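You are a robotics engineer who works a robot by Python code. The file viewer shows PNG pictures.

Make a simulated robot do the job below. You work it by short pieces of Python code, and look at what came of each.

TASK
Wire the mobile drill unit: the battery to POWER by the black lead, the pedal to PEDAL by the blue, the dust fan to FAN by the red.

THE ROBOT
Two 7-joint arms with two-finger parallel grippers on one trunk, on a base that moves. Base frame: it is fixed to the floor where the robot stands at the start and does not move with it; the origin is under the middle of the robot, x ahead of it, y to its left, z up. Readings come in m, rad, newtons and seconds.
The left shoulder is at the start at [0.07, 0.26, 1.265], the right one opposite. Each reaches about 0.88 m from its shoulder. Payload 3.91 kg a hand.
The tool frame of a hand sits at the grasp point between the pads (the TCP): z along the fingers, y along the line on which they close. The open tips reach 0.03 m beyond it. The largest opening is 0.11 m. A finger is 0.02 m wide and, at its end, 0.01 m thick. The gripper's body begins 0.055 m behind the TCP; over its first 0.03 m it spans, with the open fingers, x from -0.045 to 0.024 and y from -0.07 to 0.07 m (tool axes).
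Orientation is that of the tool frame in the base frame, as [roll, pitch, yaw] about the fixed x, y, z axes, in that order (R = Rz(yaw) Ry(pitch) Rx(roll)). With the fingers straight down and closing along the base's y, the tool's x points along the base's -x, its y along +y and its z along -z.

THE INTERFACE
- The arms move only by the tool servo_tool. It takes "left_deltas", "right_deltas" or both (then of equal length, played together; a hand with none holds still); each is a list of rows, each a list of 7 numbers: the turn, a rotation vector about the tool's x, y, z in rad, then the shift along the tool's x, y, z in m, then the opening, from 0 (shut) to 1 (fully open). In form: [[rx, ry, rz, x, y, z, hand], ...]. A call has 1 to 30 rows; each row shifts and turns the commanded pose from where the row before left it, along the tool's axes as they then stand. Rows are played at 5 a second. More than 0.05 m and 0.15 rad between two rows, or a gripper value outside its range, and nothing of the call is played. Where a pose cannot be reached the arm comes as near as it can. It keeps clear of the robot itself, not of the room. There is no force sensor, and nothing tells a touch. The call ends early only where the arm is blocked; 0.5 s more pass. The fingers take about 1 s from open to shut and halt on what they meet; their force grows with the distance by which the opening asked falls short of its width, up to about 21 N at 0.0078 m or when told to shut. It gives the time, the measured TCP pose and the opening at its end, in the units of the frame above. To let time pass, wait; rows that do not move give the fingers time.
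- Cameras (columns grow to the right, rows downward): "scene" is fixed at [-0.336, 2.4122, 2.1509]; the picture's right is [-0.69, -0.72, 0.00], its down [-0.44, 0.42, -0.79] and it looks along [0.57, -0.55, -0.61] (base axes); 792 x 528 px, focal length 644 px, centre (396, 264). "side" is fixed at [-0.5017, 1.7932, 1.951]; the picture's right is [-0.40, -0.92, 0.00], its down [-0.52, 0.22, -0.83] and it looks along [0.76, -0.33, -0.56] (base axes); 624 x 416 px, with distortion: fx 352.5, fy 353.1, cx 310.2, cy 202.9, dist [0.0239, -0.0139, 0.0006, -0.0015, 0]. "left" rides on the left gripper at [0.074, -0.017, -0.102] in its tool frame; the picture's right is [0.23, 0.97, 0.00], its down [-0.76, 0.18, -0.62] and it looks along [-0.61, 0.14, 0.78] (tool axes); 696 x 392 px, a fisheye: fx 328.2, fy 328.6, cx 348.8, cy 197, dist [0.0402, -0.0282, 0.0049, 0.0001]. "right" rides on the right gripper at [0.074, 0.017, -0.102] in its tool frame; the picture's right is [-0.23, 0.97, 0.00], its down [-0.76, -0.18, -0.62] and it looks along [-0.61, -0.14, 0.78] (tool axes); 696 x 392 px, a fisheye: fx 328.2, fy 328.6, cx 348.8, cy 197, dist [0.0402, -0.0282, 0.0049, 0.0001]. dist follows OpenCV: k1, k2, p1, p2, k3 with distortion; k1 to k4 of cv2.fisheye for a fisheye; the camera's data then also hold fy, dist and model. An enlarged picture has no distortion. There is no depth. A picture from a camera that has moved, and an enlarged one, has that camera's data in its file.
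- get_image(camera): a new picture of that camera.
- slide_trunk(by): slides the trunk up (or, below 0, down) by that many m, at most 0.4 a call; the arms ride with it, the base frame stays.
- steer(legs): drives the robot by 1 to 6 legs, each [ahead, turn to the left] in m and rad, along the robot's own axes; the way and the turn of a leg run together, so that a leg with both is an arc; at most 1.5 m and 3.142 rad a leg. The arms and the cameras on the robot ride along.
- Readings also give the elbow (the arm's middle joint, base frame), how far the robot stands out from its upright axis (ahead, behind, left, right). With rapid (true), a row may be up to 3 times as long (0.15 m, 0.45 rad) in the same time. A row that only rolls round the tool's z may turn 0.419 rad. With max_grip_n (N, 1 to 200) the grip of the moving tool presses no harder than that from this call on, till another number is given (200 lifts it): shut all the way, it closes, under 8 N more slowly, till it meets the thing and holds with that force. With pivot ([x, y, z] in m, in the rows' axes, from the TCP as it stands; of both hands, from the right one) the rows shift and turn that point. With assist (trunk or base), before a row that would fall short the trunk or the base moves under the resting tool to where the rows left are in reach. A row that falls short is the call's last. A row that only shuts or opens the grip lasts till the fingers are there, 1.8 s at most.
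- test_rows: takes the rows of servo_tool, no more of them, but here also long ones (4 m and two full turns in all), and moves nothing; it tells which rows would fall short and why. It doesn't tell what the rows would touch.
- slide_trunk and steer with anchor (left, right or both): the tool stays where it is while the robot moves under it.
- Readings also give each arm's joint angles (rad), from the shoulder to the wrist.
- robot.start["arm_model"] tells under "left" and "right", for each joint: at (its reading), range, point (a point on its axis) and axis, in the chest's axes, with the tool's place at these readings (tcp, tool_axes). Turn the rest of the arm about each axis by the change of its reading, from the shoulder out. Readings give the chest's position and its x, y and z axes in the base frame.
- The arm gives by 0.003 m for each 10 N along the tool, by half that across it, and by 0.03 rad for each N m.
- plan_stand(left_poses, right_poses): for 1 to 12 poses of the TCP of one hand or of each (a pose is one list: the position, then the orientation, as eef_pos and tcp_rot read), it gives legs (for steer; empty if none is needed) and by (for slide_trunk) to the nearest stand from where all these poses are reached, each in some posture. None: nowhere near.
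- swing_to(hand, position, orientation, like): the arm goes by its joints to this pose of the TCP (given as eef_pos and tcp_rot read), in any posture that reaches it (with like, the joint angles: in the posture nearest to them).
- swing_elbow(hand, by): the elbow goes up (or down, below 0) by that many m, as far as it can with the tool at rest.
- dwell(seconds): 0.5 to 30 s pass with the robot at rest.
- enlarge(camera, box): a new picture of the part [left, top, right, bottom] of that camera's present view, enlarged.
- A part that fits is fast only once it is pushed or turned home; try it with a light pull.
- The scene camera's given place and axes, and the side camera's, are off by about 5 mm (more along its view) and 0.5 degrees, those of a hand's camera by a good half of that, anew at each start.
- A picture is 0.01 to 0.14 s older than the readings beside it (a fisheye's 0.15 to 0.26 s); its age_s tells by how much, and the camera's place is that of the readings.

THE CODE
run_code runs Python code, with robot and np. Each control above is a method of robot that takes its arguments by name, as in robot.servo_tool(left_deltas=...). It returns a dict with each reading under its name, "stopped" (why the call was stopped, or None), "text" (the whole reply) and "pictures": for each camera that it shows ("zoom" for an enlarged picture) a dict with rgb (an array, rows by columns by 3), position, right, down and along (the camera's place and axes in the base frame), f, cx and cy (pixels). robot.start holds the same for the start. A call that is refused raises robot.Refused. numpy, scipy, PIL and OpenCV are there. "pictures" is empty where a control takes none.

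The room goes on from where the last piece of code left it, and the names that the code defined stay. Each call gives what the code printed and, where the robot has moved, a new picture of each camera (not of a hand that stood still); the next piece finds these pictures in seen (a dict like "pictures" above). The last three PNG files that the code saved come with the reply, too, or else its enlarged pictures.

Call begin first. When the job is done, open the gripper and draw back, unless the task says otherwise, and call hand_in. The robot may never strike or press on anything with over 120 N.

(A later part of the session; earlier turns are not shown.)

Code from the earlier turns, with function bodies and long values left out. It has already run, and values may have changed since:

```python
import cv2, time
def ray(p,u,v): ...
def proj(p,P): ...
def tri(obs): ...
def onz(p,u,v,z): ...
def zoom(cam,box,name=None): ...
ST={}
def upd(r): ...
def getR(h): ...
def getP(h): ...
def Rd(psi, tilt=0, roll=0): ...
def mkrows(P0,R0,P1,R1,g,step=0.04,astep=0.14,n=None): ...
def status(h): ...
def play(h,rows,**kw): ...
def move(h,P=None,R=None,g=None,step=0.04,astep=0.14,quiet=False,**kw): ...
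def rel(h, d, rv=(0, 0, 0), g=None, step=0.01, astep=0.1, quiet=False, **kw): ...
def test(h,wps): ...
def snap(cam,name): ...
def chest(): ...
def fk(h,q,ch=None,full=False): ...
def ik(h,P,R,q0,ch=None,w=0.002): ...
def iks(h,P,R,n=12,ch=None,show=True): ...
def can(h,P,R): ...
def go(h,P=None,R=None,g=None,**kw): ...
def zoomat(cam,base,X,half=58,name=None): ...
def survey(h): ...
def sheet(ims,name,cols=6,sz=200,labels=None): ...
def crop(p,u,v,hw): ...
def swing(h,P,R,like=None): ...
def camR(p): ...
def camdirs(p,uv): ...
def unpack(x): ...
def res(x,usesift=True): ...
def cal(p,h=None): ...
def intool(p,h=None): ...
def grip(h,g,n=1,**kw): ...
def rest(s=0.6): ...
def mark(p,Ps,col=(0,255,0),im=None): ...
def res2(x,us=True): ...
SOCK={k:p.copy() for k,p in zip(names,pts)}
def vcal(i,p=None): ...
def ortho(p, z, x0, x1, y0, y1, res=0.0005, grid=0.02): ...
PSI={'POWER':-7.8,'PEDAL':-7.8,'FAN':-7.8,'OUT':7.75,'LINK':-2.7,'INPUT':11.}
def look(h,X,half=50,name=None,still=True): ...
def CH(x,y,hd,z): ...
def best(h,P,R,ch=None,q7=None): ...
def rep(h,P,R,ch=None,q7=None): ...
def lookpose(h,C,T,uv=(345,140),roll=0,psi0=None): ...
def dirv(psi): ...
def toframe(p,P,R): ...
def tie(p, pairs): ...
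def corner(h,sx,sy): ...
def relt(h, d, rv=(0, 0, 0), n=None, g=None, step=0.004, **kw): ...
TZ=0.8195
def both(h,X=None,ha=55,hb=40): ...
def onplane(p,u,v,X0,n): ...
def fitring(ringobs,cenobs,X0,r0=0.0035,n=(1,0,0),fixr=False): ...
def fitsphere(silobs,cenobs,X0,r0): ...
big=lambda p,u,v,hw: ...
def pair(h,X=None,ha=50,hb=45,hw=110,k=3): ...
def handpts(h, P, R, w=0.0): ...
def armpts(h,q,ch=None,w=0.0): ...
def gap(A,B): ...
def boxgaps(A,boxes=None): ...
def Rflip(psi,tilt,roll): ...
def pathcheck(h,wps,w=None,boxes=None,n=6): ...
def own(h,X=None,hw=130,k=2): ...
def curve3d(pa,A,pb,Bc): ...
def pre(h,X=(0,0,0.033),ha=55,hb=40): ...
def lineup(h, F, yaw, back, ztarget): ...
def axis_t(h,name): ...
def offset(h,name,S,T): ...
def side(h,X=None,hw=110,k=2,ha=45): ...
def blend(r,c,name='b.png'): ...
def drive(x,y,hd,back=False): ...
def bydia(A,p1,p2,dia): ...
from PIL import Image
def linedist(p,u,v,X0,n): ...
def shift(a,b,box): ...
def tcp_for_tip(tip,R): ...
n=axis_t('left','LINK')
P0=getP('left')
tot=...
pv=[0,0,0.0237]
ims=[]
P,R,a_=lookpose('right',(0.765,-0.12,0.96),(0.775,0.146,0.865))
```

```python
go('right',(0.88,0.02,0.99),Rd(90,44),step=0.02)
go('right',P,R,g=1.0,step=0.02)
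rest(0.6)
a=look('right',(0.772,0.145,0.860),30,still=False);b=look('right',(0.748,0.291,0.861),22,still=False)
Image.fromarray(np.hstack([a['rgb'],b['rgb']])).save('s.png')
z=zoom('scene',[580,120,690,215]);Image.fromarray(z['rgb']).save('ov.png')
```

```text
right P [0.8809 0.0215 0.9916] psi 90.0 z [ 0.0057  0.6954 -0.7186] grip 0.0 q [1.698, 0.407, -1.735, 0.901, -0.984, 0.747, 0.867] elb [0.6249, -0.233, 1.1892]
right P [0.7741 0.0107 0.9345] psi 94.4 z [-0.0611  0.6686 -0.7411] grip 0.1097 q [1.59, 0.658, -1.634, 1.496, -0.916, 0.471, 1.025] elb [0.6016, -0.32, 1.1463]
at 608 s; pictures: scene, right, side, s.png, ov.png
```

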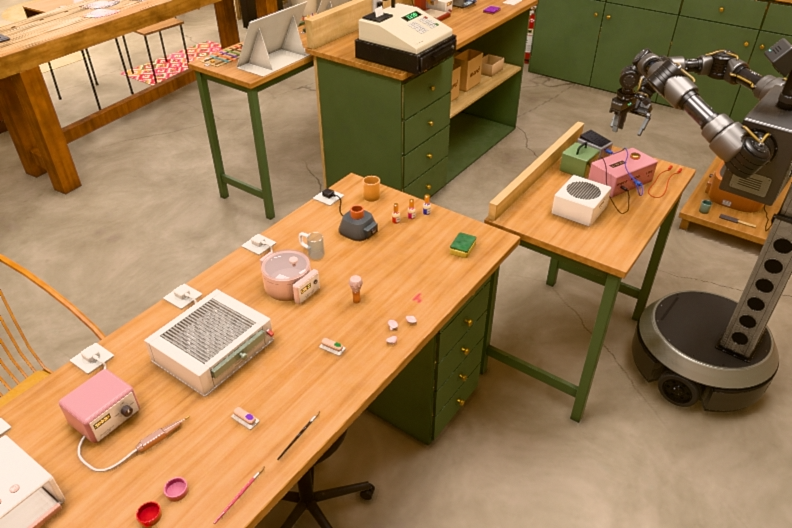

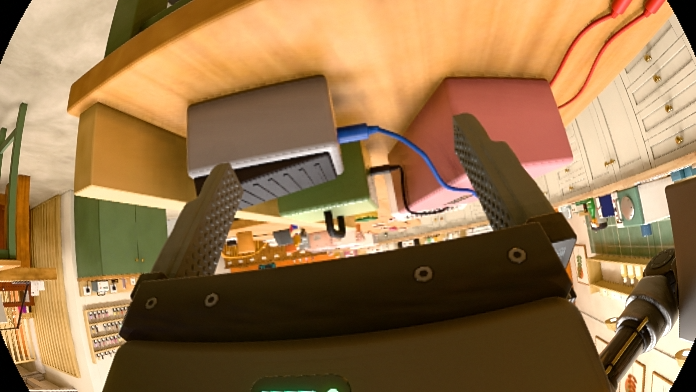

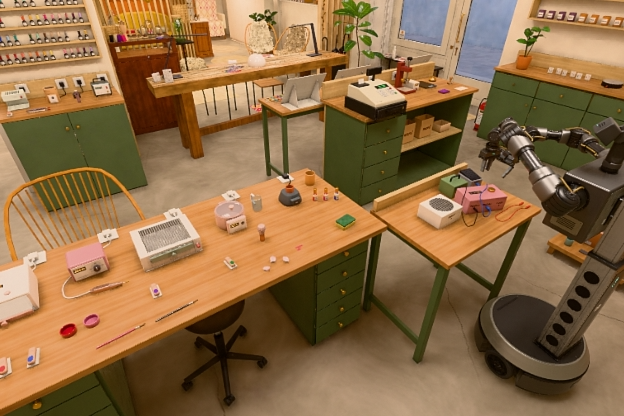

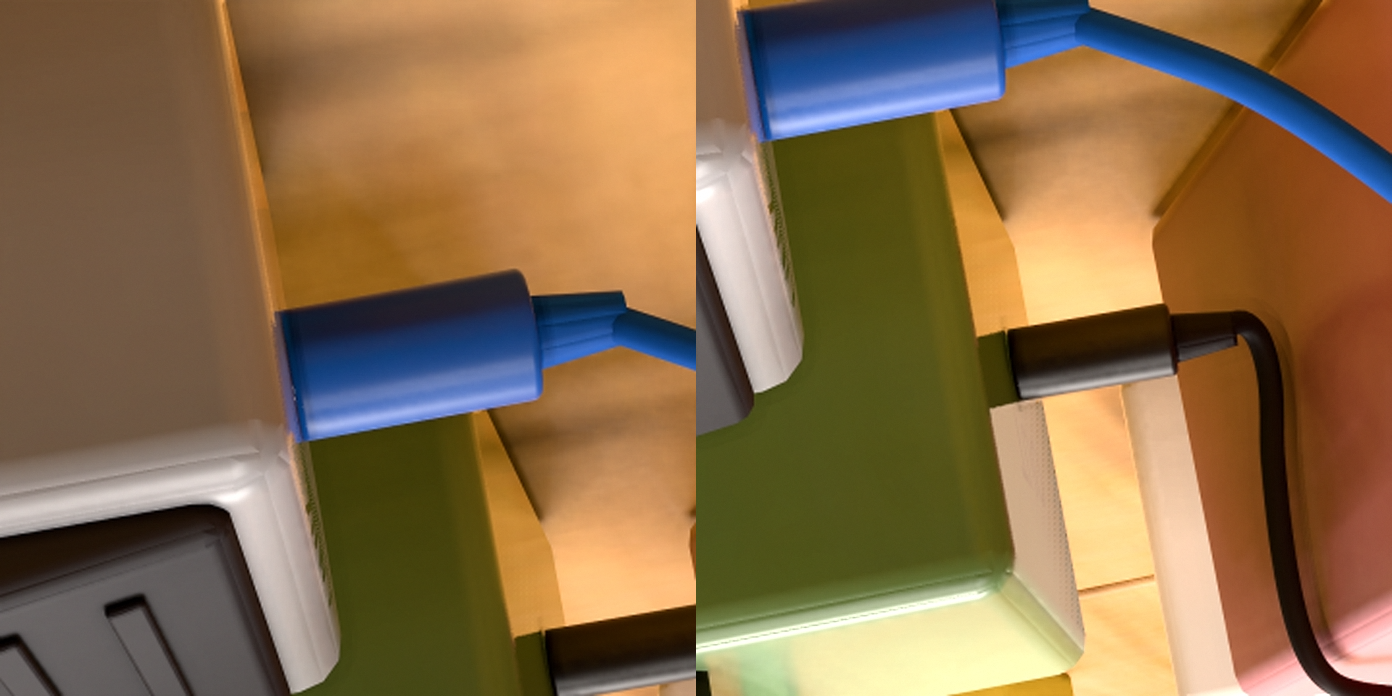

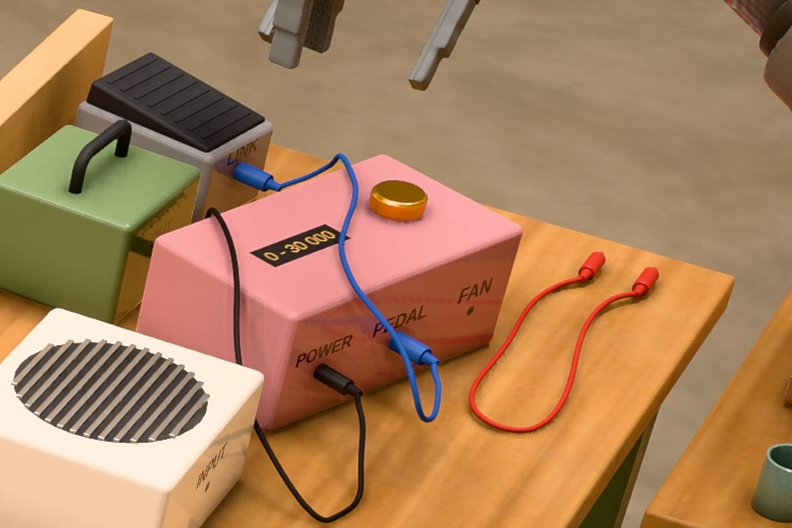

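```python
import itertools,time
def ins(name,back=0.03): return SOCK[name]-dirv(PSI[name])*back+[0,0,0.024]
def bk(name,dist,tilt,z,dpsi=0):
    R=Rd(PSI[name]+90+dpsi,tilt);t=SOCK[name]+dirv(PSI[name])*dist;t[2]=z;return tcp_for_tip(t,R),R
def mg(h,P,R,ch,q7):
    q,e,m=best(h,P,R,ch,q7);return (m if e<0.0015 else -e*10),q
t0=time.time();out=[]
for x,y,hd in itertools.product((0.05,0.1,0.15),(0.15,0.22,0.3),(15,25,35)):
    ch=CH(x,y,hd,1.2)
    a,qa=mg('left',ins('INPUT',0.03),Rd(11),ch,2.6);b,qb=mg('right',*bk('INPUT',0.165,35,0.885),ch,1.5)
    g=gap(armpts('left',qa,ch,w=0.012),armpts('right',qb,ch,w=0.0))
    out.append((min(a,b),x,y,hd,round(a,2),round(b,2),round(g,3),qa.round(1).tolist(),qb.round(1).tolist()))
for o in sorted(out,reverse=True)[:10]: print(o[1:])
print(time.time()-t0)
out=[]
for x,y,hd in itertools.product((0.0,0.05,0.1),(0.0,0.07,0.14),(-10,0,10)):
    ch=CH(x,y,hd,1.2)
    a,qa=mg('left',ins('FAN',0.03),Rd(-11.45),ch,2.6);b,qb=mg('right',*bk('FAN',0.145,28,0.895),ch,1.5)
    c_,qc=mg('left',(0.55,0.035,0.851),Rd(-80),ch,1.8)
    g=gap(armpts('left',qa,ch,w=0.012),armpts('right',qb,ch,w=0.0))
    out.append((min(a,b),x,y,hd,round(a,2),round(b,2),round(c_,2),round(g,3),qa.round(1).tolist(),qb.round(1).tolist()))
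for o in sorted(out,reverse=True)[:14]: print(o[1:])
print(ST['stands out'])
```

```text
(0.15, 0.15, 35, np.float64(0.32), np.float64(0.56), np.float64(0.078), [1.7, 0.2, -2.0, 1.6, -1.1, 0.1, 2.6], [1.5, 0.2, -1.6, 1.0, -0.9, 0.1, 1.3])
(0.1, 0.15, 35, np.float64(0.3), np.float64(0.47), np.float64(0.078), [1.7, 0.0, -2.0, 1.3, -1.2, 0.2, 2.5], [1.5, 0.1, -1.7, 0.7, -0.8, 0.4, 1.2])
(0.1, 0.22, 35, np.float64(0.29), np.float64(0.58), np.float64(0.078), [1.7, -0.1, -2.0, 1.4, -1.2, 0.2, 2.6], [1.5, 0.3, -1.6, 1.1, -0.9, 0.2, 1.2])
(0.15, 0.22, 35, np.float64(0.23), np.float64(0.58), np.float64(0.078), [1.7, 0.0, -2.0, 1.7, -1.2, 0.1, 2.8], [1.4, 0.4, -1.6, 1.3, -0.9, 0.0, 1.3])
(0.05, 0.3, 25, np.float64(0.22), np.float64(0.56), np.float64(0.078), [1.7, -0.1, -2.0, 1.4, -1.2, 0.2, 2.8], [1.5, 0.2, -1.8, 0.8, -0.9, 0.5, 1.0])
(0.1, 0.22, 25, np.float64(0.21), np.float64(0.38), np.float64(0.078), [1.7, 0.2, -2.0, 1.6, -1.2, 0.1, 2.8], [1.5, -0.0, -1.8, 0.7, -0.8, 0.4, 1.1])
(0.05, 0.22, 35, np.float64(0.21), np.float64(0.58), np.float64(0.078), [1.7, -0.2, -2.0, 1.1, -1.2, 0.3, 2.5], [1.5, 0.2, -1.7, 0.8, -0.9, 0.4, 1.1])
(0.05, 0.15, 35, np.float64(0.27), np.float64(0.2), np.float64(0.078), [1.7, -0.1, -2.1, 1.0, -1.2, 0.3, 2.3], [1.5, -0.1, -2.4, 0.4, -0.3, 0.9, 1.6])
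(0.1, 0.3, 35, np.float64(0.2), np.float64(0.58), np.float64(0.078), [1.7, -0.2, -1.9, 1.4, -1.2, 0.2, 2.8], [1.4, 0.6, -1.6, 1.4, -0.9, 0.1, 1.2])
(0.15, 0.15, 25, np.float64(0.27), np.float64(0.18), np.float64(0.078), [1.7, 0.4, -2.0, 1.8, -1.1, 0.1, 2.7], [1.5, -0.2, -2.0, 0.6, -0.7, 0.5, 1.3])
4.008285999298096
(0.05, 0.0, 10, np.float64(0.33), np.float64(0.41), np.float64(0.2), np.float64(0.058), [1.7, 0.3, -2.0, 1.8, -1.1, 0.1, 2.7], [1.5, 0.0, -1.7, 1.0, -1.0, 0.2, 1.4])
(0.0, 0.07, 10, np.float64(0.3), np.float64(0.5), np.float64(-0.12), np.float64(0.058), [1.7, 0.0, -2.0, 1.4, -1.2, 0.2, 2.6], [1.6, 0.1, -1.8, 0.9, -1.0, 0.3, 1.2])
(0.0, 0.14, 10, np.float64(0.27), np.float64(0.51), np.float64(-0.46), np.float64(0.058), [1.7, -0.1, -2.0, 1.3, -1.2, 0.2, 2.6], [1.6, 0.3, -1.7, 1.1, -1.0, 0.3, 1.2])
(0.0, 0.0, 10, np.float64(0.32), np.float64(0.25), np.float64(0.12), np.float64(0.058), [1.7, 0.2, -2.0, 1.5, -1.2, 0.2, 2.5], [1.6, -0.2, -2.0, 0.6, -0.8, 0.5, 1.4])
(0.05, 0.07, 10, np.float64(0.23), np.float64(0.52), np.float64(0.01), np.float64(0.058), [1.7, 0.1, -2.0, 1.7, -1.2, 0.1, 2.8], [1.6, 0.2, -1.7, 1.2, -0.9, 0.1, 1.4])
(0.0, 0.14, 0, np.float64(0.19), np.float64(0.32), np.float64(-0.04), np.float64(0.058), [1.7, 0.1, -2.0, 1.6, -1.2, 0.1, 2.8], [1.6, -0.1, -1.9, 0.7, -0.9, 0.5, 1.2])
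(0.1, 0.0, 10, np.float64(0.18), np.float64(0.48), np.float64(0.24), np.float64(0.058), [1.7, 0.3, -2.0, 2.0, -1.1, 0.0, 2.8], [1.5, 0.1, -1.7, 1.3, -1.0, 0.0, 1.6])
(0.05, 0.14, 10, np.float64(0.17), np.float64(0.52), np.float64(-0.31), np.float64(0.058), [1.7, -0.1, -2.0, 1.6, -1.2, 0.1, 2.8], [1.6, 0.4, -1.7, 1.4, -0.9, 0.1, 1.4])
(0.0, 0.07, 0, np.float64(0.25), np.float64(0.11), np.float64(0.2), np.float64(0.058), [1.7, 0.3, -2.0, 1.7, -1.2, 0.1, 2.8], [1.6, -0.3, -2.3, 0.5, -0.6, 0.8, 1.5])
(0.05, 0.07, 0, np.float64(0.08), np.float64(0.29), np.float64(0.25), np.float64(0.058), [1.7, 0.3, -2.0, 1.9, -1.1, 0.0, 2.9], [1.6, -0.1, -1.8, 0.9, -0.9, 0.3, 1.3])
(0.1, 0.07, 10, np.float64(0.06), np.float64(0.52), np.float64(0.06), np.float64(0.058), [1.7, 0.1, -2.0, 1.9, -1.1, 0.0, 2.9], [1.6, 0.3, -1.7, 1.5, -0.9, 0.0, 1.6])
(0.1, 0.0, 0, np.float64(0.05), np.float64(0.19), np.float64(0.37), np.float64(0.058), [1.8, 0.5, -2.1, 2.1, -1.1, -0.1, 2.9], [1.5, -0.2, -1.7, 0.9, -1.0, 0.2, 1.4])
(0.05, 0.0, 0, np.float64(0.21), np.float64(0.04), np.float64(0.36), np.float64(0.058), [1.7, 0.5, -2.1, 2.0, -1.1, 0.0, 2.8], [1.6, -0.4, -2.1, 0.6, -0.7, 0.6, 1.5])
(0.05, 0.14, 0, np.float64(0.01), np.float64(0.49), np.float64(0.05), np.float64(0.058), [1.7, 0.1, -2.0, 1.8, -1.2, 0.1, 3.0], [1.6, 0.1, -1.7, 1.1, -0.9, 0.2, 1.3])
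[0.67, 0.284, 0.328, 0.539]
at 608 s; pictures: none, as the robot has not moved
```

```python
cx_,cy_,cz_=chest()[0]
for hd in (-10,-18,-25):
    ch=CH(cx_,cy_,hd,1.2);P,R,a_=lookpose('right',(0.70,-0.09,0.95),(0.551,0.03,0.83))
    print(hd,rep('left',(0.551,0.035,0.851),Rd(-80),ch,1.8),rep('left',(0.53,0.2,1.05),Rd(-30),ch,2.5),a_,rep('right',P,R,ch,2.0))
for hd in (33,38,43):
    ch=CH(cx_,cy_,hd,1.2);print(hd,rep('left',ins('INPUT',0.03),Rd(11),ch,2.6),rep('right',*bk('INPUT',0.165,35,0.885),ch,1.5))
r=upd(robot.slide_trunk(by=0.06))
go('left',(0.60,0.33,1.10),Rd(-40),step=0.025)
P,R,a_=lookpose('right',(0.62,-0.13,1.03),(0.535,0.04,0.825));print(P,a_)
pathcheck('right',[(P,R)])
go('right',P,R,step=0.02)
c=look('right',(0.535,0.04,0.825),70,'red0')
Image.fromarray(np.hstack([c['rgb'],cv2.resize(ortho(c,TZ+0.005,0.46,0.6,-0.04,0.10,res=0.0002),(696,696))])).save('s.png')
```

```text
-10 0.34[1.7, -0.1, -2.0, 1.9, -1.1, -0.0, 2.3] X0.028[2.6, 0.2, -2.6, 2.4, -0.4, 0.3, 3.0] [148.9434  29.6465] 0.45[1.7, 0.1, -2.0, 1.5, -1.0, 0.7, 0.2]
-18 0.37[1.7, 0.1, -2.0, 2.0, -1.1, -0.1, 2.4] X0.039[2.6, 0.4, -2.6, 2.5, -0.5, 0.3, 3.0] [148.9434  29.6465] 0.27[1.7, -0.1, -2.1, 1.3, -1.0, 0.8, 0.1]
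-25 0.36[1.7, 0.2, -2.1, 2.1, -1.1, -0.2, 2.5] X0.055[2.6, 0.6, -2.6, 2.5, -0.7, 0.4, 3.0] [148.9434  29.6465] 0.06[1.7, -0.3, -2.2, 1.1, -1.0, 0.9, 0.1]
33 0.32[1.7, 0.3, -2.0, 1.6, -1.1, 0.1, 2.5] 0.27[1.5, -0.1, -1.8, 0.6, -0.8, 0.4, 1.3]
38 0.32[1.7, 0.2, -2.0, 1.5, -1.1, 0.2, 2.4] 0.47[1.5, 0.1, -1.6, 0.8, -0.9, 0.2, 1.2]
43 0.32[1.7, 0.0, -2.0, 1.4, -1.1, 0.2, 2.4] 0.57[1.4, 0.2, -1.6, 1.0, -0.9, 0.1, 1.3]
left P [0.5984 0.3295 1.0987] psi -40.0 z [ 0.005   0.0044 -1.    ] grip 0.028 q [2.241, 0.435, -1.99, 2.04, -1.197, 0.48, 2.33] elb [0.4721, 0.531, 1.4194]
[ 0.5759 -0.0327  0.9467] [126.2885  14.4058]
[ 0.5759 -0.0327  0.9467] err 0.0000 margin 0.29 gap 0.255 {} [ 1.81  0.62 -1.95  2.23 -1.05  0.14  1.07]
right P [ 0.5757 -0.0332  0.9469] psi 126.6 z [-0.1413  0.1996 -0.9696] grip 0.1097 q [1.698, 0.656, -1.77, 2.234, -1.196, 0.126, 1.056] elb [0.5945, -0.3215, 1.2412]
at 615 s; pictures: scene, right, left, side, s.png
```

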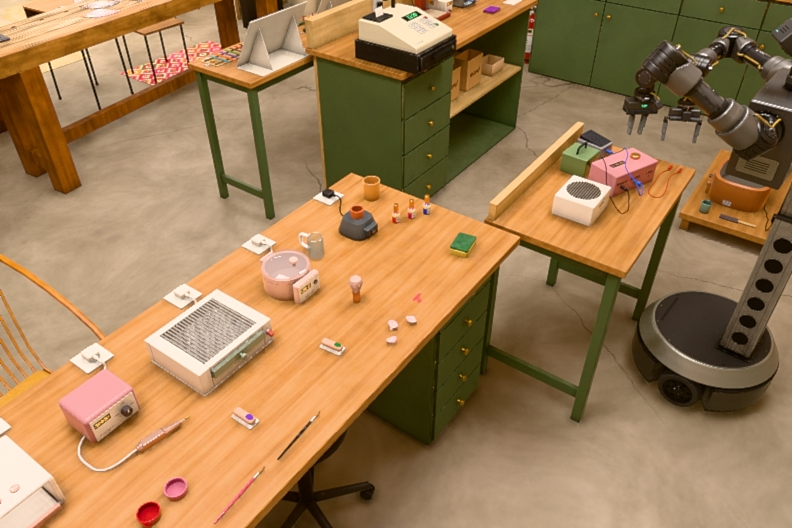

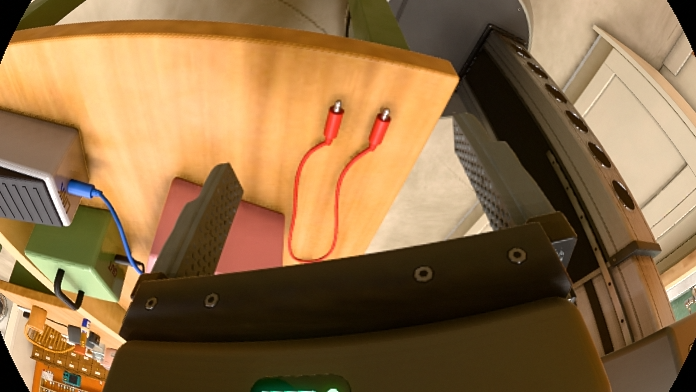

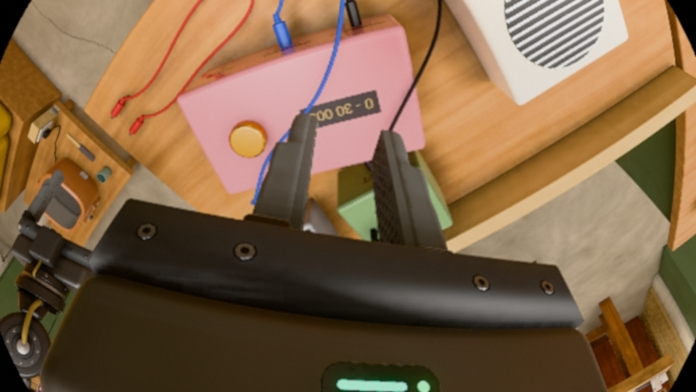

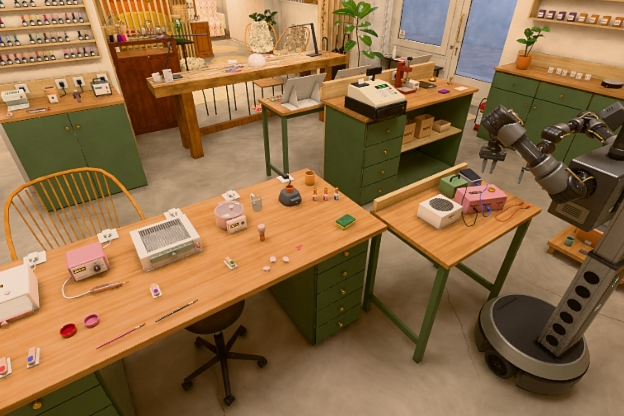

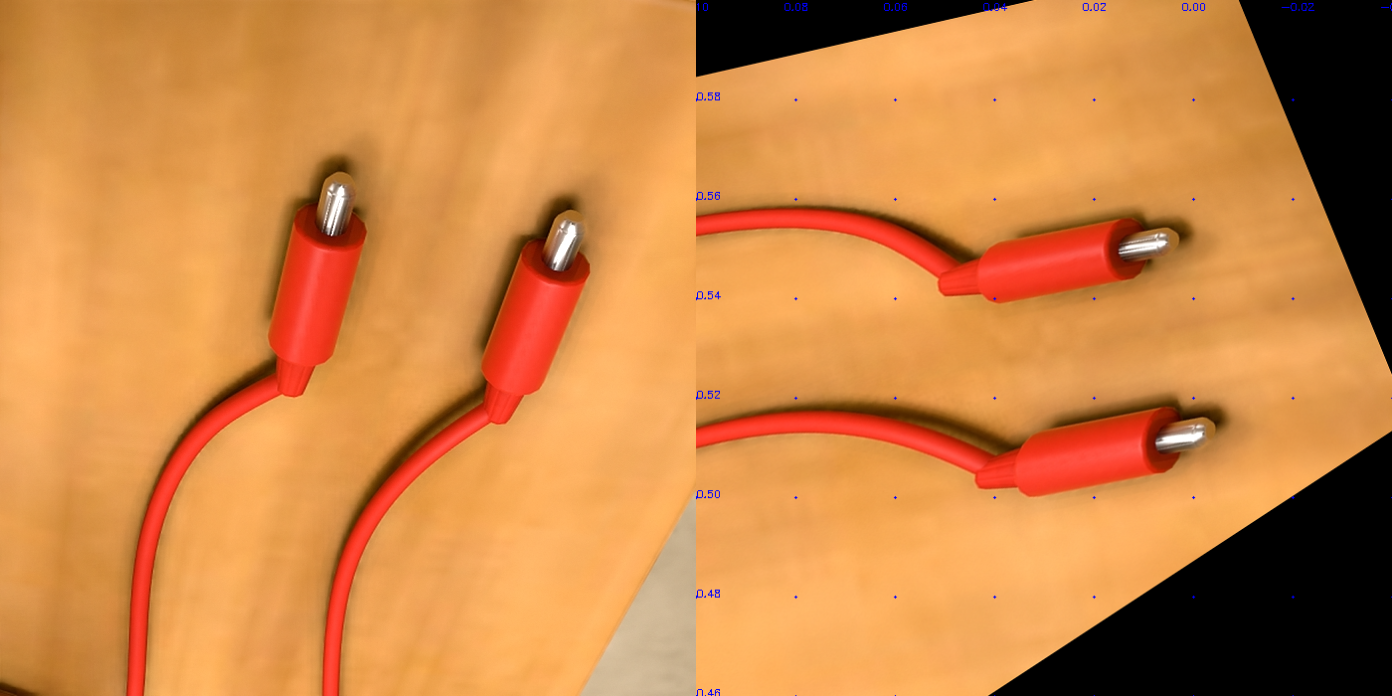

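```python
go('right',(0.60,-0.05,1.02),Rd(130,18),step=0.02)
r=upd(robot.steer(legs=[[0,float(np.radians(-18.5))]]));print(r['stopped'],ST['robot x, y, heading'],chest()[0])
status('left');status('right')
P,R,a_=lookpose('right',(0.745,-0.085,0.95),(0.551,0.03,0.83));print(P,a_)
pathcheck('right',[((0.63,-0.12,1.0),Rd(140,25)),(P,R)])
PG=np.array([0.5475,0.0285,0.851])
print(rep('left',PG,Rd(-80),None,2.3),rep('left',PG+[0,0,0.15],Rd(-80),None,2.3))
qa=best('left',PG,Rd(-80),None,2.3)[0];qb=best('right',P,R,None,0.5)[0];print(gap(armpts('left',qa,w=0.025),armpts('right',qb,w=0.11)),gap(armpts('left',qa,w=0.025),armpts('right',qb,w=0.0)))
```

```text
right P [ 0.5999 -0.051   1.0206] psi 129.8 z [-0.1981  0.232  -0.9523] grip 0.1097 q [1.834, 0.721, -1.695, 2.142, -1.262, 0.398, 0.904] elb [0.5776, -0.3434, 1.2858]
None [0.1624, 0.0989, -0.205] [0.1615 0.1004 1.2088]
left P [0.6477 0.1797 1.0984] psi -58.3 z [ 0.0046  0.0052 -1.    ] grip 0.028 q [2.248, 0.429, -2.0, 2.04, -1.189, 0.483, 2.334] elb [0.5873, 0.4096, 1.4219]
right P [ 0.5298 -0.1793  1.02  ] psi 111.5 z [-0.113   0.2915 -0.9499] grip 0.1097 q [1.829, 0.726, -1.693, 2.143, -1.255, 0.396, 0.899] elb [0.4165, -0.4533, 1.285]
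[ 0.6376 -0.015   0.906 ] [156.815   33.7634]
[ 0.63 -0.12  1.  ] err 0.0000 margin 0.41 gap 0.196 {} [ 1.92  0.28 -2.1   1.55 -1.05  0.77  0.23]
[ 0.6376 -0.015   0.906 ] err 0.0000 margin 0.29 gap 0.124 {} [ 1.71 -0.11 -2.24  1.14 -1.03  0.99 -0.08]
0.35[1.6, -0.1, -2.0, 1.9, -1.1, -0.1, 2.3] 0.39[2.0, -0.0, -1.9, 2.0, -1.1, 0.3, 2.4]
0.021191289352028818 0.010627116540908959
at 619 s; pictures: scene, right, left, side
```

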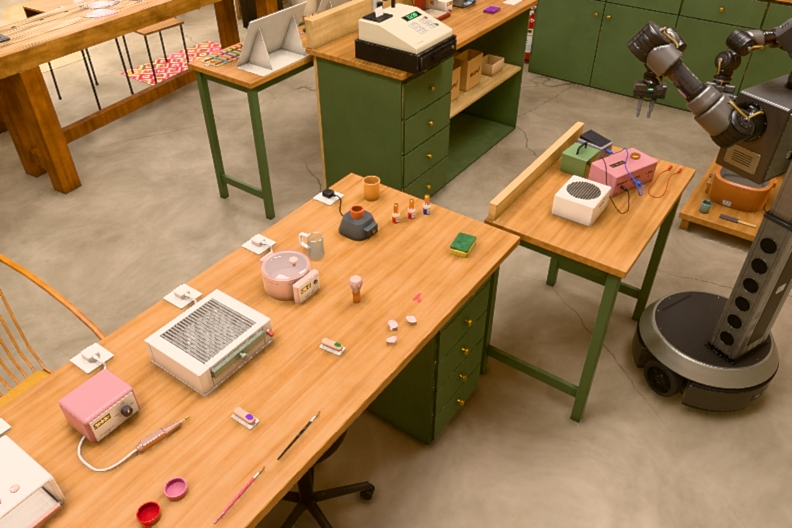

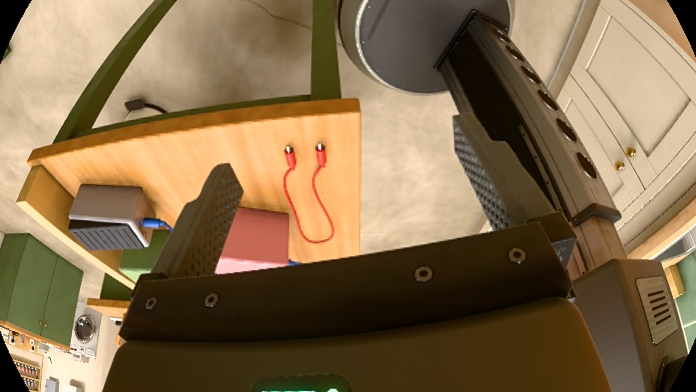

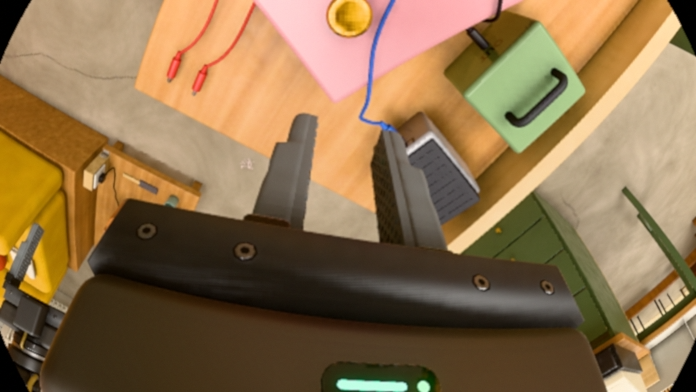

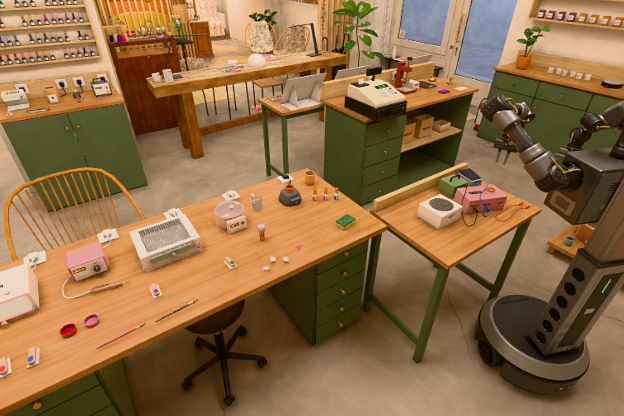

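```python
P,R,a_=lookpose('right',(0.745,-0.17,0.98),(0.551,0.03,0.835));print(P,a_)
qb=best('right',P,R,None,0.5)[0];print(gap(armpts('left',qa,w=0.025),armpts('right',qb,w=0.11)))
pathcheck('right',[(P,R)])
go('right',P,R,step=0.02)
pathcheck('left',[((0.56,0.06,1.0),Rd(-80)),(PG+[0,0,0.02],Rd(-80))])
go('left',(0.56,0.06,1.0),Rd(-80),g=0.22,step=0.025)
go('left',PG+[0,0,0.02],Rd(-80),step=0.015)
A,B=pre('left',(0,0,0.04),55,35)
```

```text
[ 0.6595 -0.074   0.9372] [141.5652  34.2926]
0.05712589113137963
[ 0.6595 -0.074   0.9372] err 0.0000 margin 0.39 gap 0.203 {} [ 1.75  0.08 -2.18  1.2  -1.02  0.97  0.08]
right P [ 0.6585 -0.0751  0.9376] psi 142.0 z [-0.4431  0.35   -0.8253] grip 0.1097 q [1.684, 0.086, -2.03, 1.115, -1.257, 0.894, -0.082] elb [0.5452, -0.2516, 1.2394]
[0.56 0.06 1.  ] err 0.0000 margin 0.36 gap 0.097 {} [ 2.04  0.07 -1.94  2.1  -1.05  0.24  2.38]
[0.5475 0.0285 0.871 ] err 0.0000 margin 0.35 gap 0.059 {'table': 0.018} [ 1.7  -0.05 -2.01  1.93 -1.11 -0.03  2.32]
left P [0.5607 0.0575 0.9994] psi -80.0 z [ 0.0047 -0.0002 -1.    ] grip 0.0236 q [2.023, 0.07, -1.925, 2.094, -1.077, 0.234, 2.386] elb [0.6209, 0.2673, 1.366]
left P [0.5489 0.0297 0.8716] psi -79.8 z [-0.0026 -0.0056 -1.    ] grip 0.0236 q [1.751, -0.072, -2.082, 1.941, -1.014, -0.012, 2.346] elb [0.6366, 0.2093, 1.2613]
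corners pred {(-1, -1): array([1195.,  414.]), (-1, 1): array([1006.,  382.]), (1, -1): array([1108.,  485.]), (1, 1): array([924., 458.])}
at 626 s; pictures: scene, right, left, side, pair.png
```

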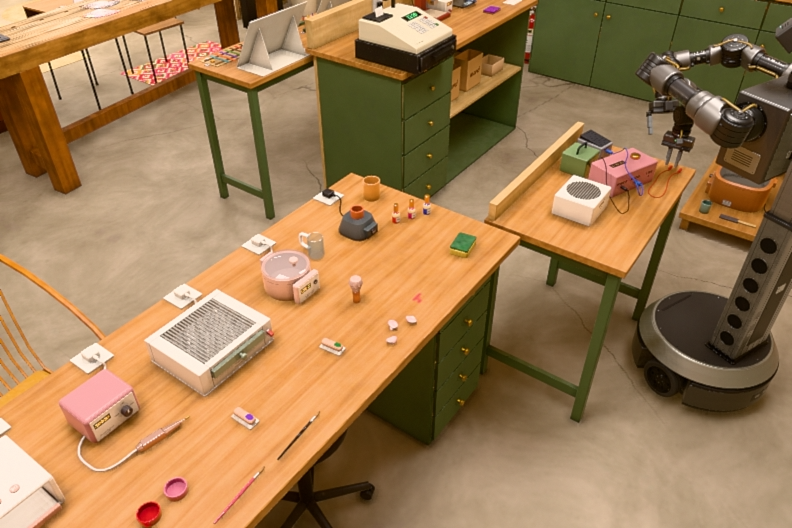

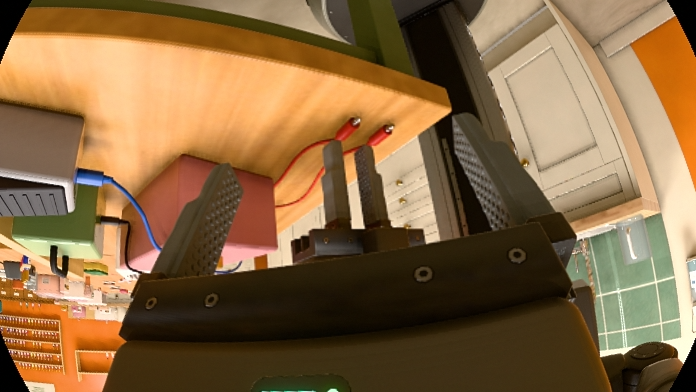

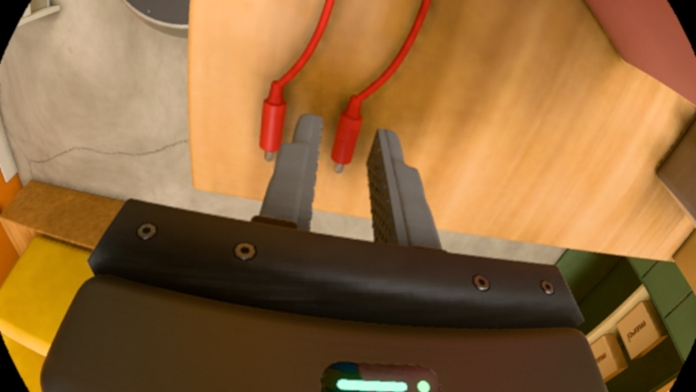

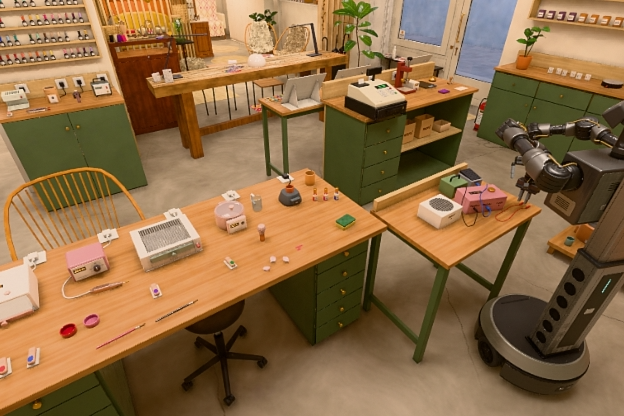

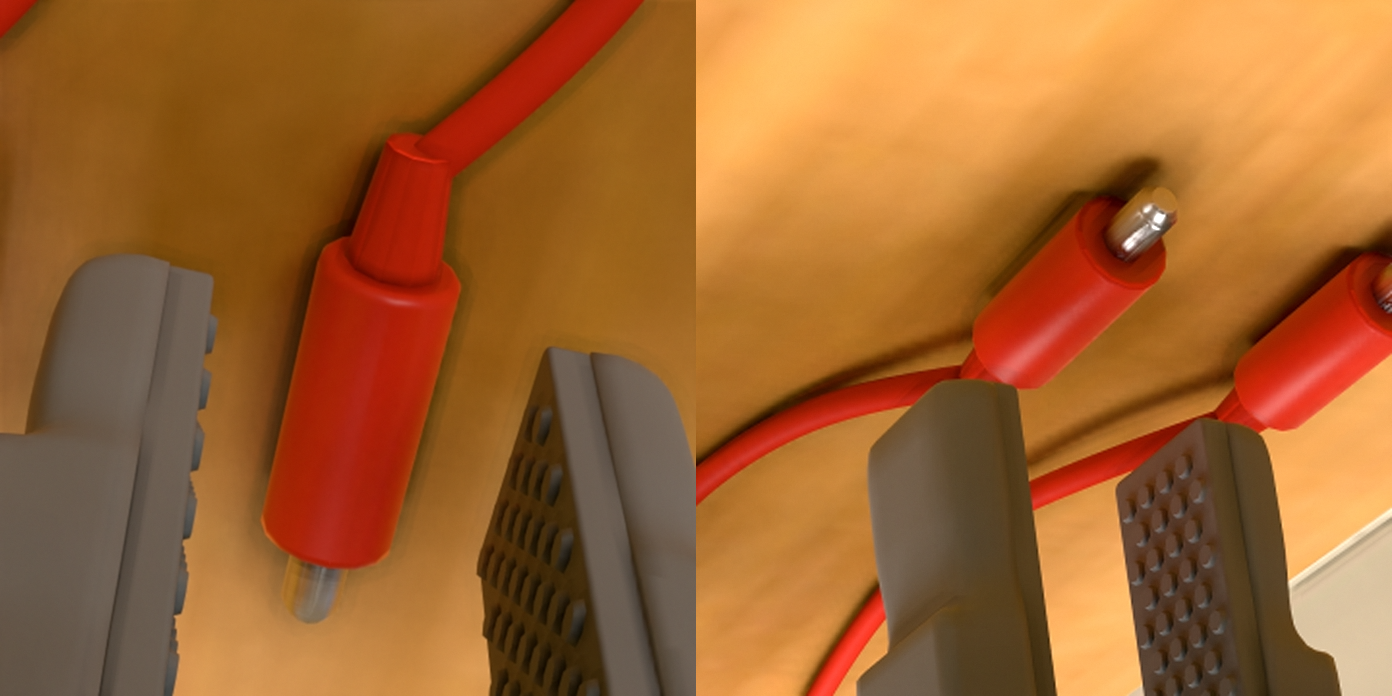

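```python
B2=tie(B,[(corner('left',-1,-1),1198,419),(corner('left',1,-1),1116,484)])
F,e=tri([(A,326,533),(B2,1122,243)]);print(F,e,getP('left')[2]-TZ-0.006)
zt=F[2];Rr=onz(A,390.5,269.5,zt);F_=onz(A,326,533,zt);print(F_,Rr,np.linalg.norm(Rr-F_));yaw=np.arctan2((Rr-F_)[1],(Rr-F_)[0]);print(np.degrees(yaw))
print(bydia(A,(262,517),(390,549),0.012),bydia(A,(321,252),(460,287),0.012))
```

```text
tie shifts mm [[-0.1, 0.3, 0.6], [0.6, 0.8, -0.0]]
[-0.0191  0.0017  0.0448] [0.0, 0.0] 0.046300000000000015
[-0.0191  0.0017  0.0448] [0.0065 0.0015 0.0448] 0.025661606129389464
-0.5481523031529605
[-0.0209  0.0021  0.0478] [0.0046 0.0021 0.0493]
at 626 s; pictures: none, as the robot has not moved
```

```python
lineup('left',np.array([-0.0193,0.0017,0.0451]),np.radians(-0.5),0.0158,0.0249)
A,B=pre('left',(-0.005,0,0.025),55,30)
```

```text
move [-0.0035  0.0016  0.0202]
left P [0.5497 0.0259 0.8713] psi -79.3 z [-0.0024 -0.0066 -1.    ] grip 0.0236 q [1.749, -0.075, -2.08, 1.925, -1.016, -0.007, 2.347] elb [0.6377, 0.2082, 1.2598]
left P [0.5492 0.0265 0.8509] psi -79.3 z [-0.0024 -0.0066 -1.    ] grip 0.0236 q [1.709, -0.091, -2.122, 1.894, -0.986, -0.04, 2.328] elb [0.6359, 0.2053, 1.2485]
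corners pred {(-1, -1): array([1156.,  322.]), (-1, 1): array([968., 284.]), (1, -1): array([1071.,  401.]), (1, 1): array([888., 368.])}
at 629 s; pictures: scene, left, side, pair.png
```

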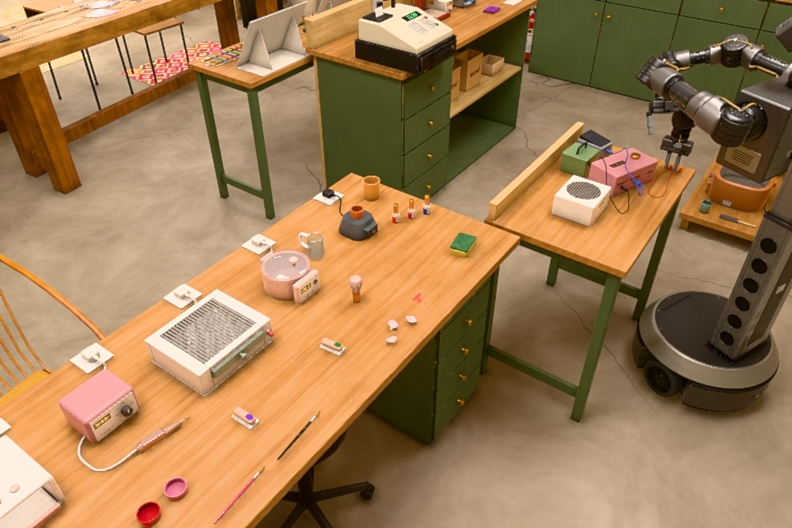

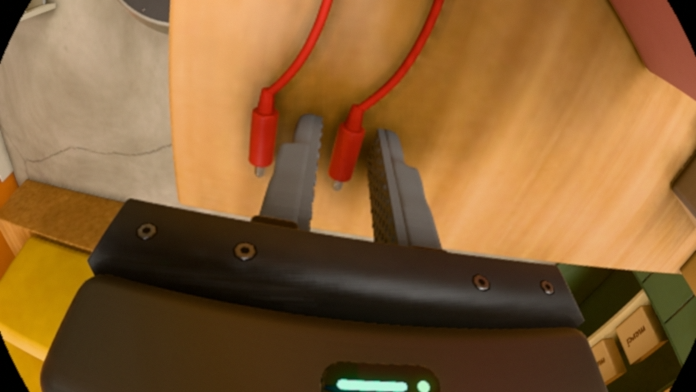

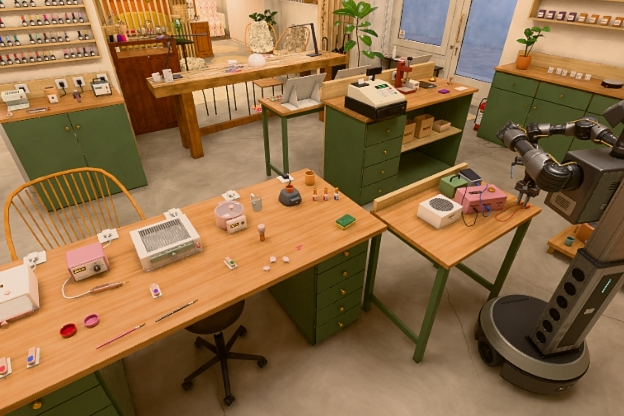

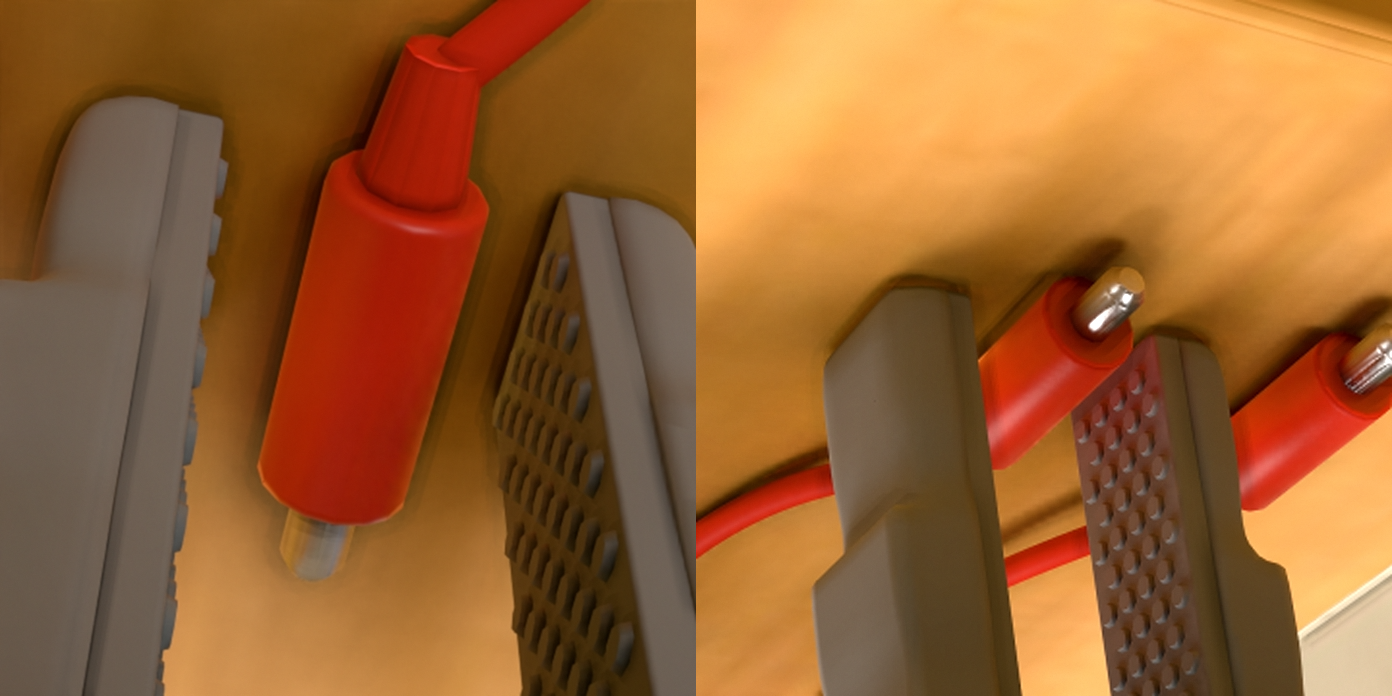

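```python
grip('left',0.15,2);grip('left',0,5);status('left')
rel('left',(0,0.005,0.025),step=0.006)
rel('left',(-0.005,0.025,0.04),step=0.008)
rest(0.5)
c=look('right',(0.53,0.06,0.85),110,still=False);Image.fromarray(c['rgb']).save('s.png')
```

```text
left P [0.5495 0.0263 0.8506] psi -79.3 z [-0.0024 -0.0066 -1.    ] grip 0.0103 q [1.707, -0.091, -2.124, 1.892, -0.986, -0.04, 2.327] elb [0.6359, 0.2053, 1.2485]
left P [0.55   0.0303 0.8755] psi -79.3 z [-0.0024 -0.0066 -1.    ] grip 0.0104 q [1.758, -0.066, -2.084, 1.944, -1.009, -0.009, 2.353] elb [0.6371, 0.2112, 1.2673]
left P [0.5441 0.0561 0.9172] psi -79.3 z [-0.0022 -0.0075 -1.    ] grip 0.0104 q [1.861, 0.002, -2.042, 2.082, -1.019, 0.035, 2.414] elb [0.6343, 0.2358, 1.3029]
at 635 s; pictures: scene, left, side, s.png
```

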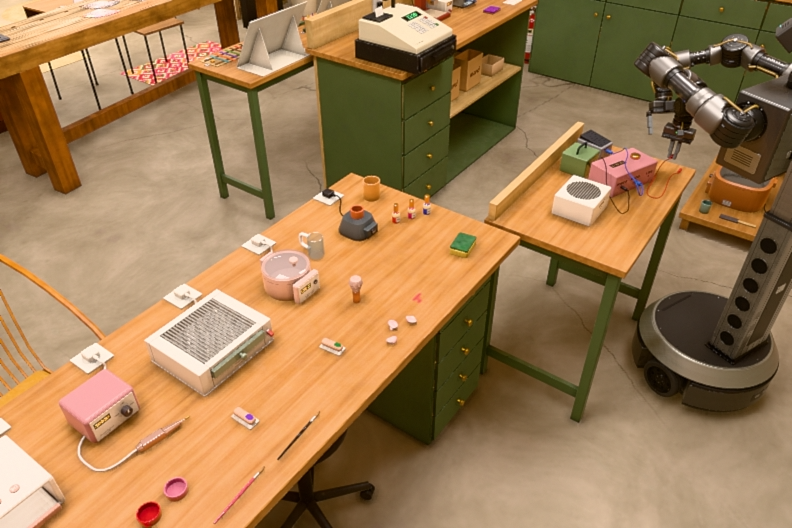

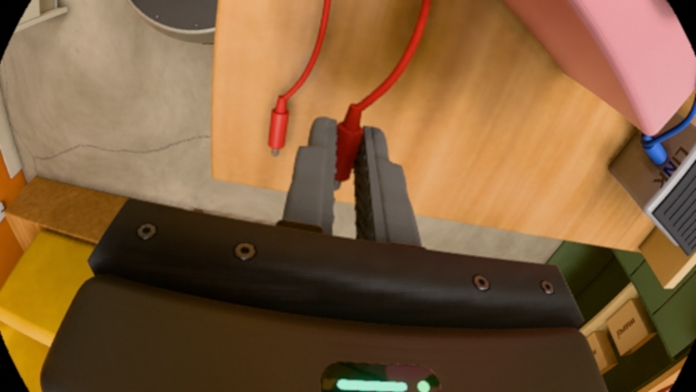

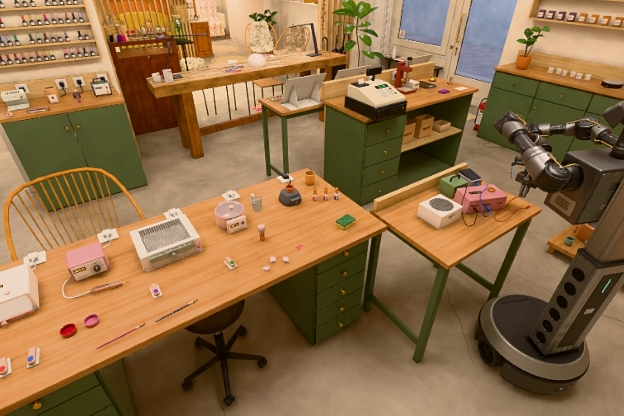

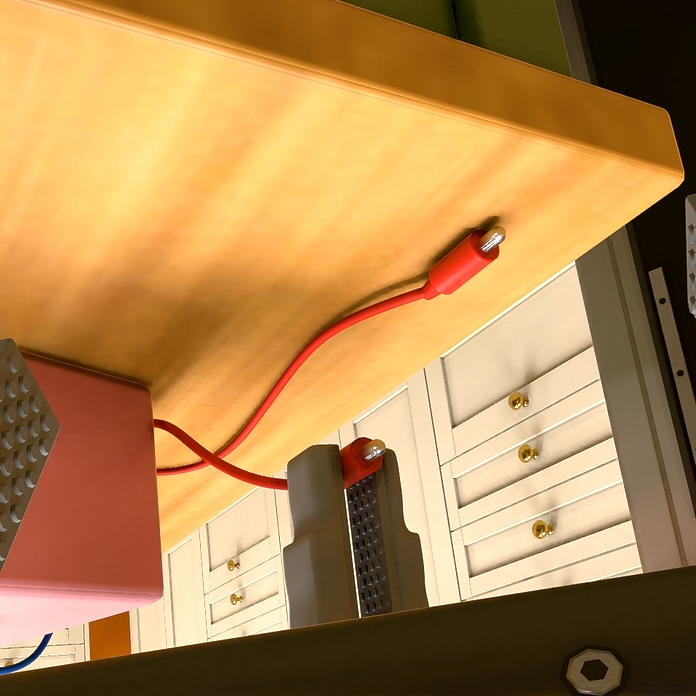

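```python
ims=[]
def freeplug():
    rest(0.5);z=zoom('scene',[610,150,700,215]);return cv2.resize(z['rgb'],(660,440))
for P_,ps in [((0.538,0.10,0.965),-78),((0.533,0.15,1.005),-72),((0.53,0.21,1.03),-66)]:
    if not go('left',P_,Rd(ps),step=0.008): break
    ims.append(freeplug())
Image.fromarray(np.hstack(ims)).save('s.png')
```

```text
left P [0.5384 0.099  0.9646] psi -78.1 z [-0.0036  0.0044 -1.    ] grip 0.0104 q [1.969, 0.117, -1.984, 2.251, -1.049, 0.096, 2.489] elb [0.6315, 0.285, 1.343]
left P [0.5318 0.1513 1.0051] psi -72.1 z [ 0.0009  0.0024 -1.    ] grip 0.0104 q [2.086, 0.262, -1.96, 2.414, -1.045, 0.159, 2.616] elb [0.6221, 0.3389, 1.3831]
left P [0.5312 0.2077 1.0293] psi -66.2 z [-0.0023  0.0012 -1.    ] grip 0.0104 q [2.519, 0.15, -2.55, 2.51, -0.445, 0.14, 2.564] elb [0.525, 0.3273, 1.4992]
at 643 s; pictures: scene, left, side, s.png
```

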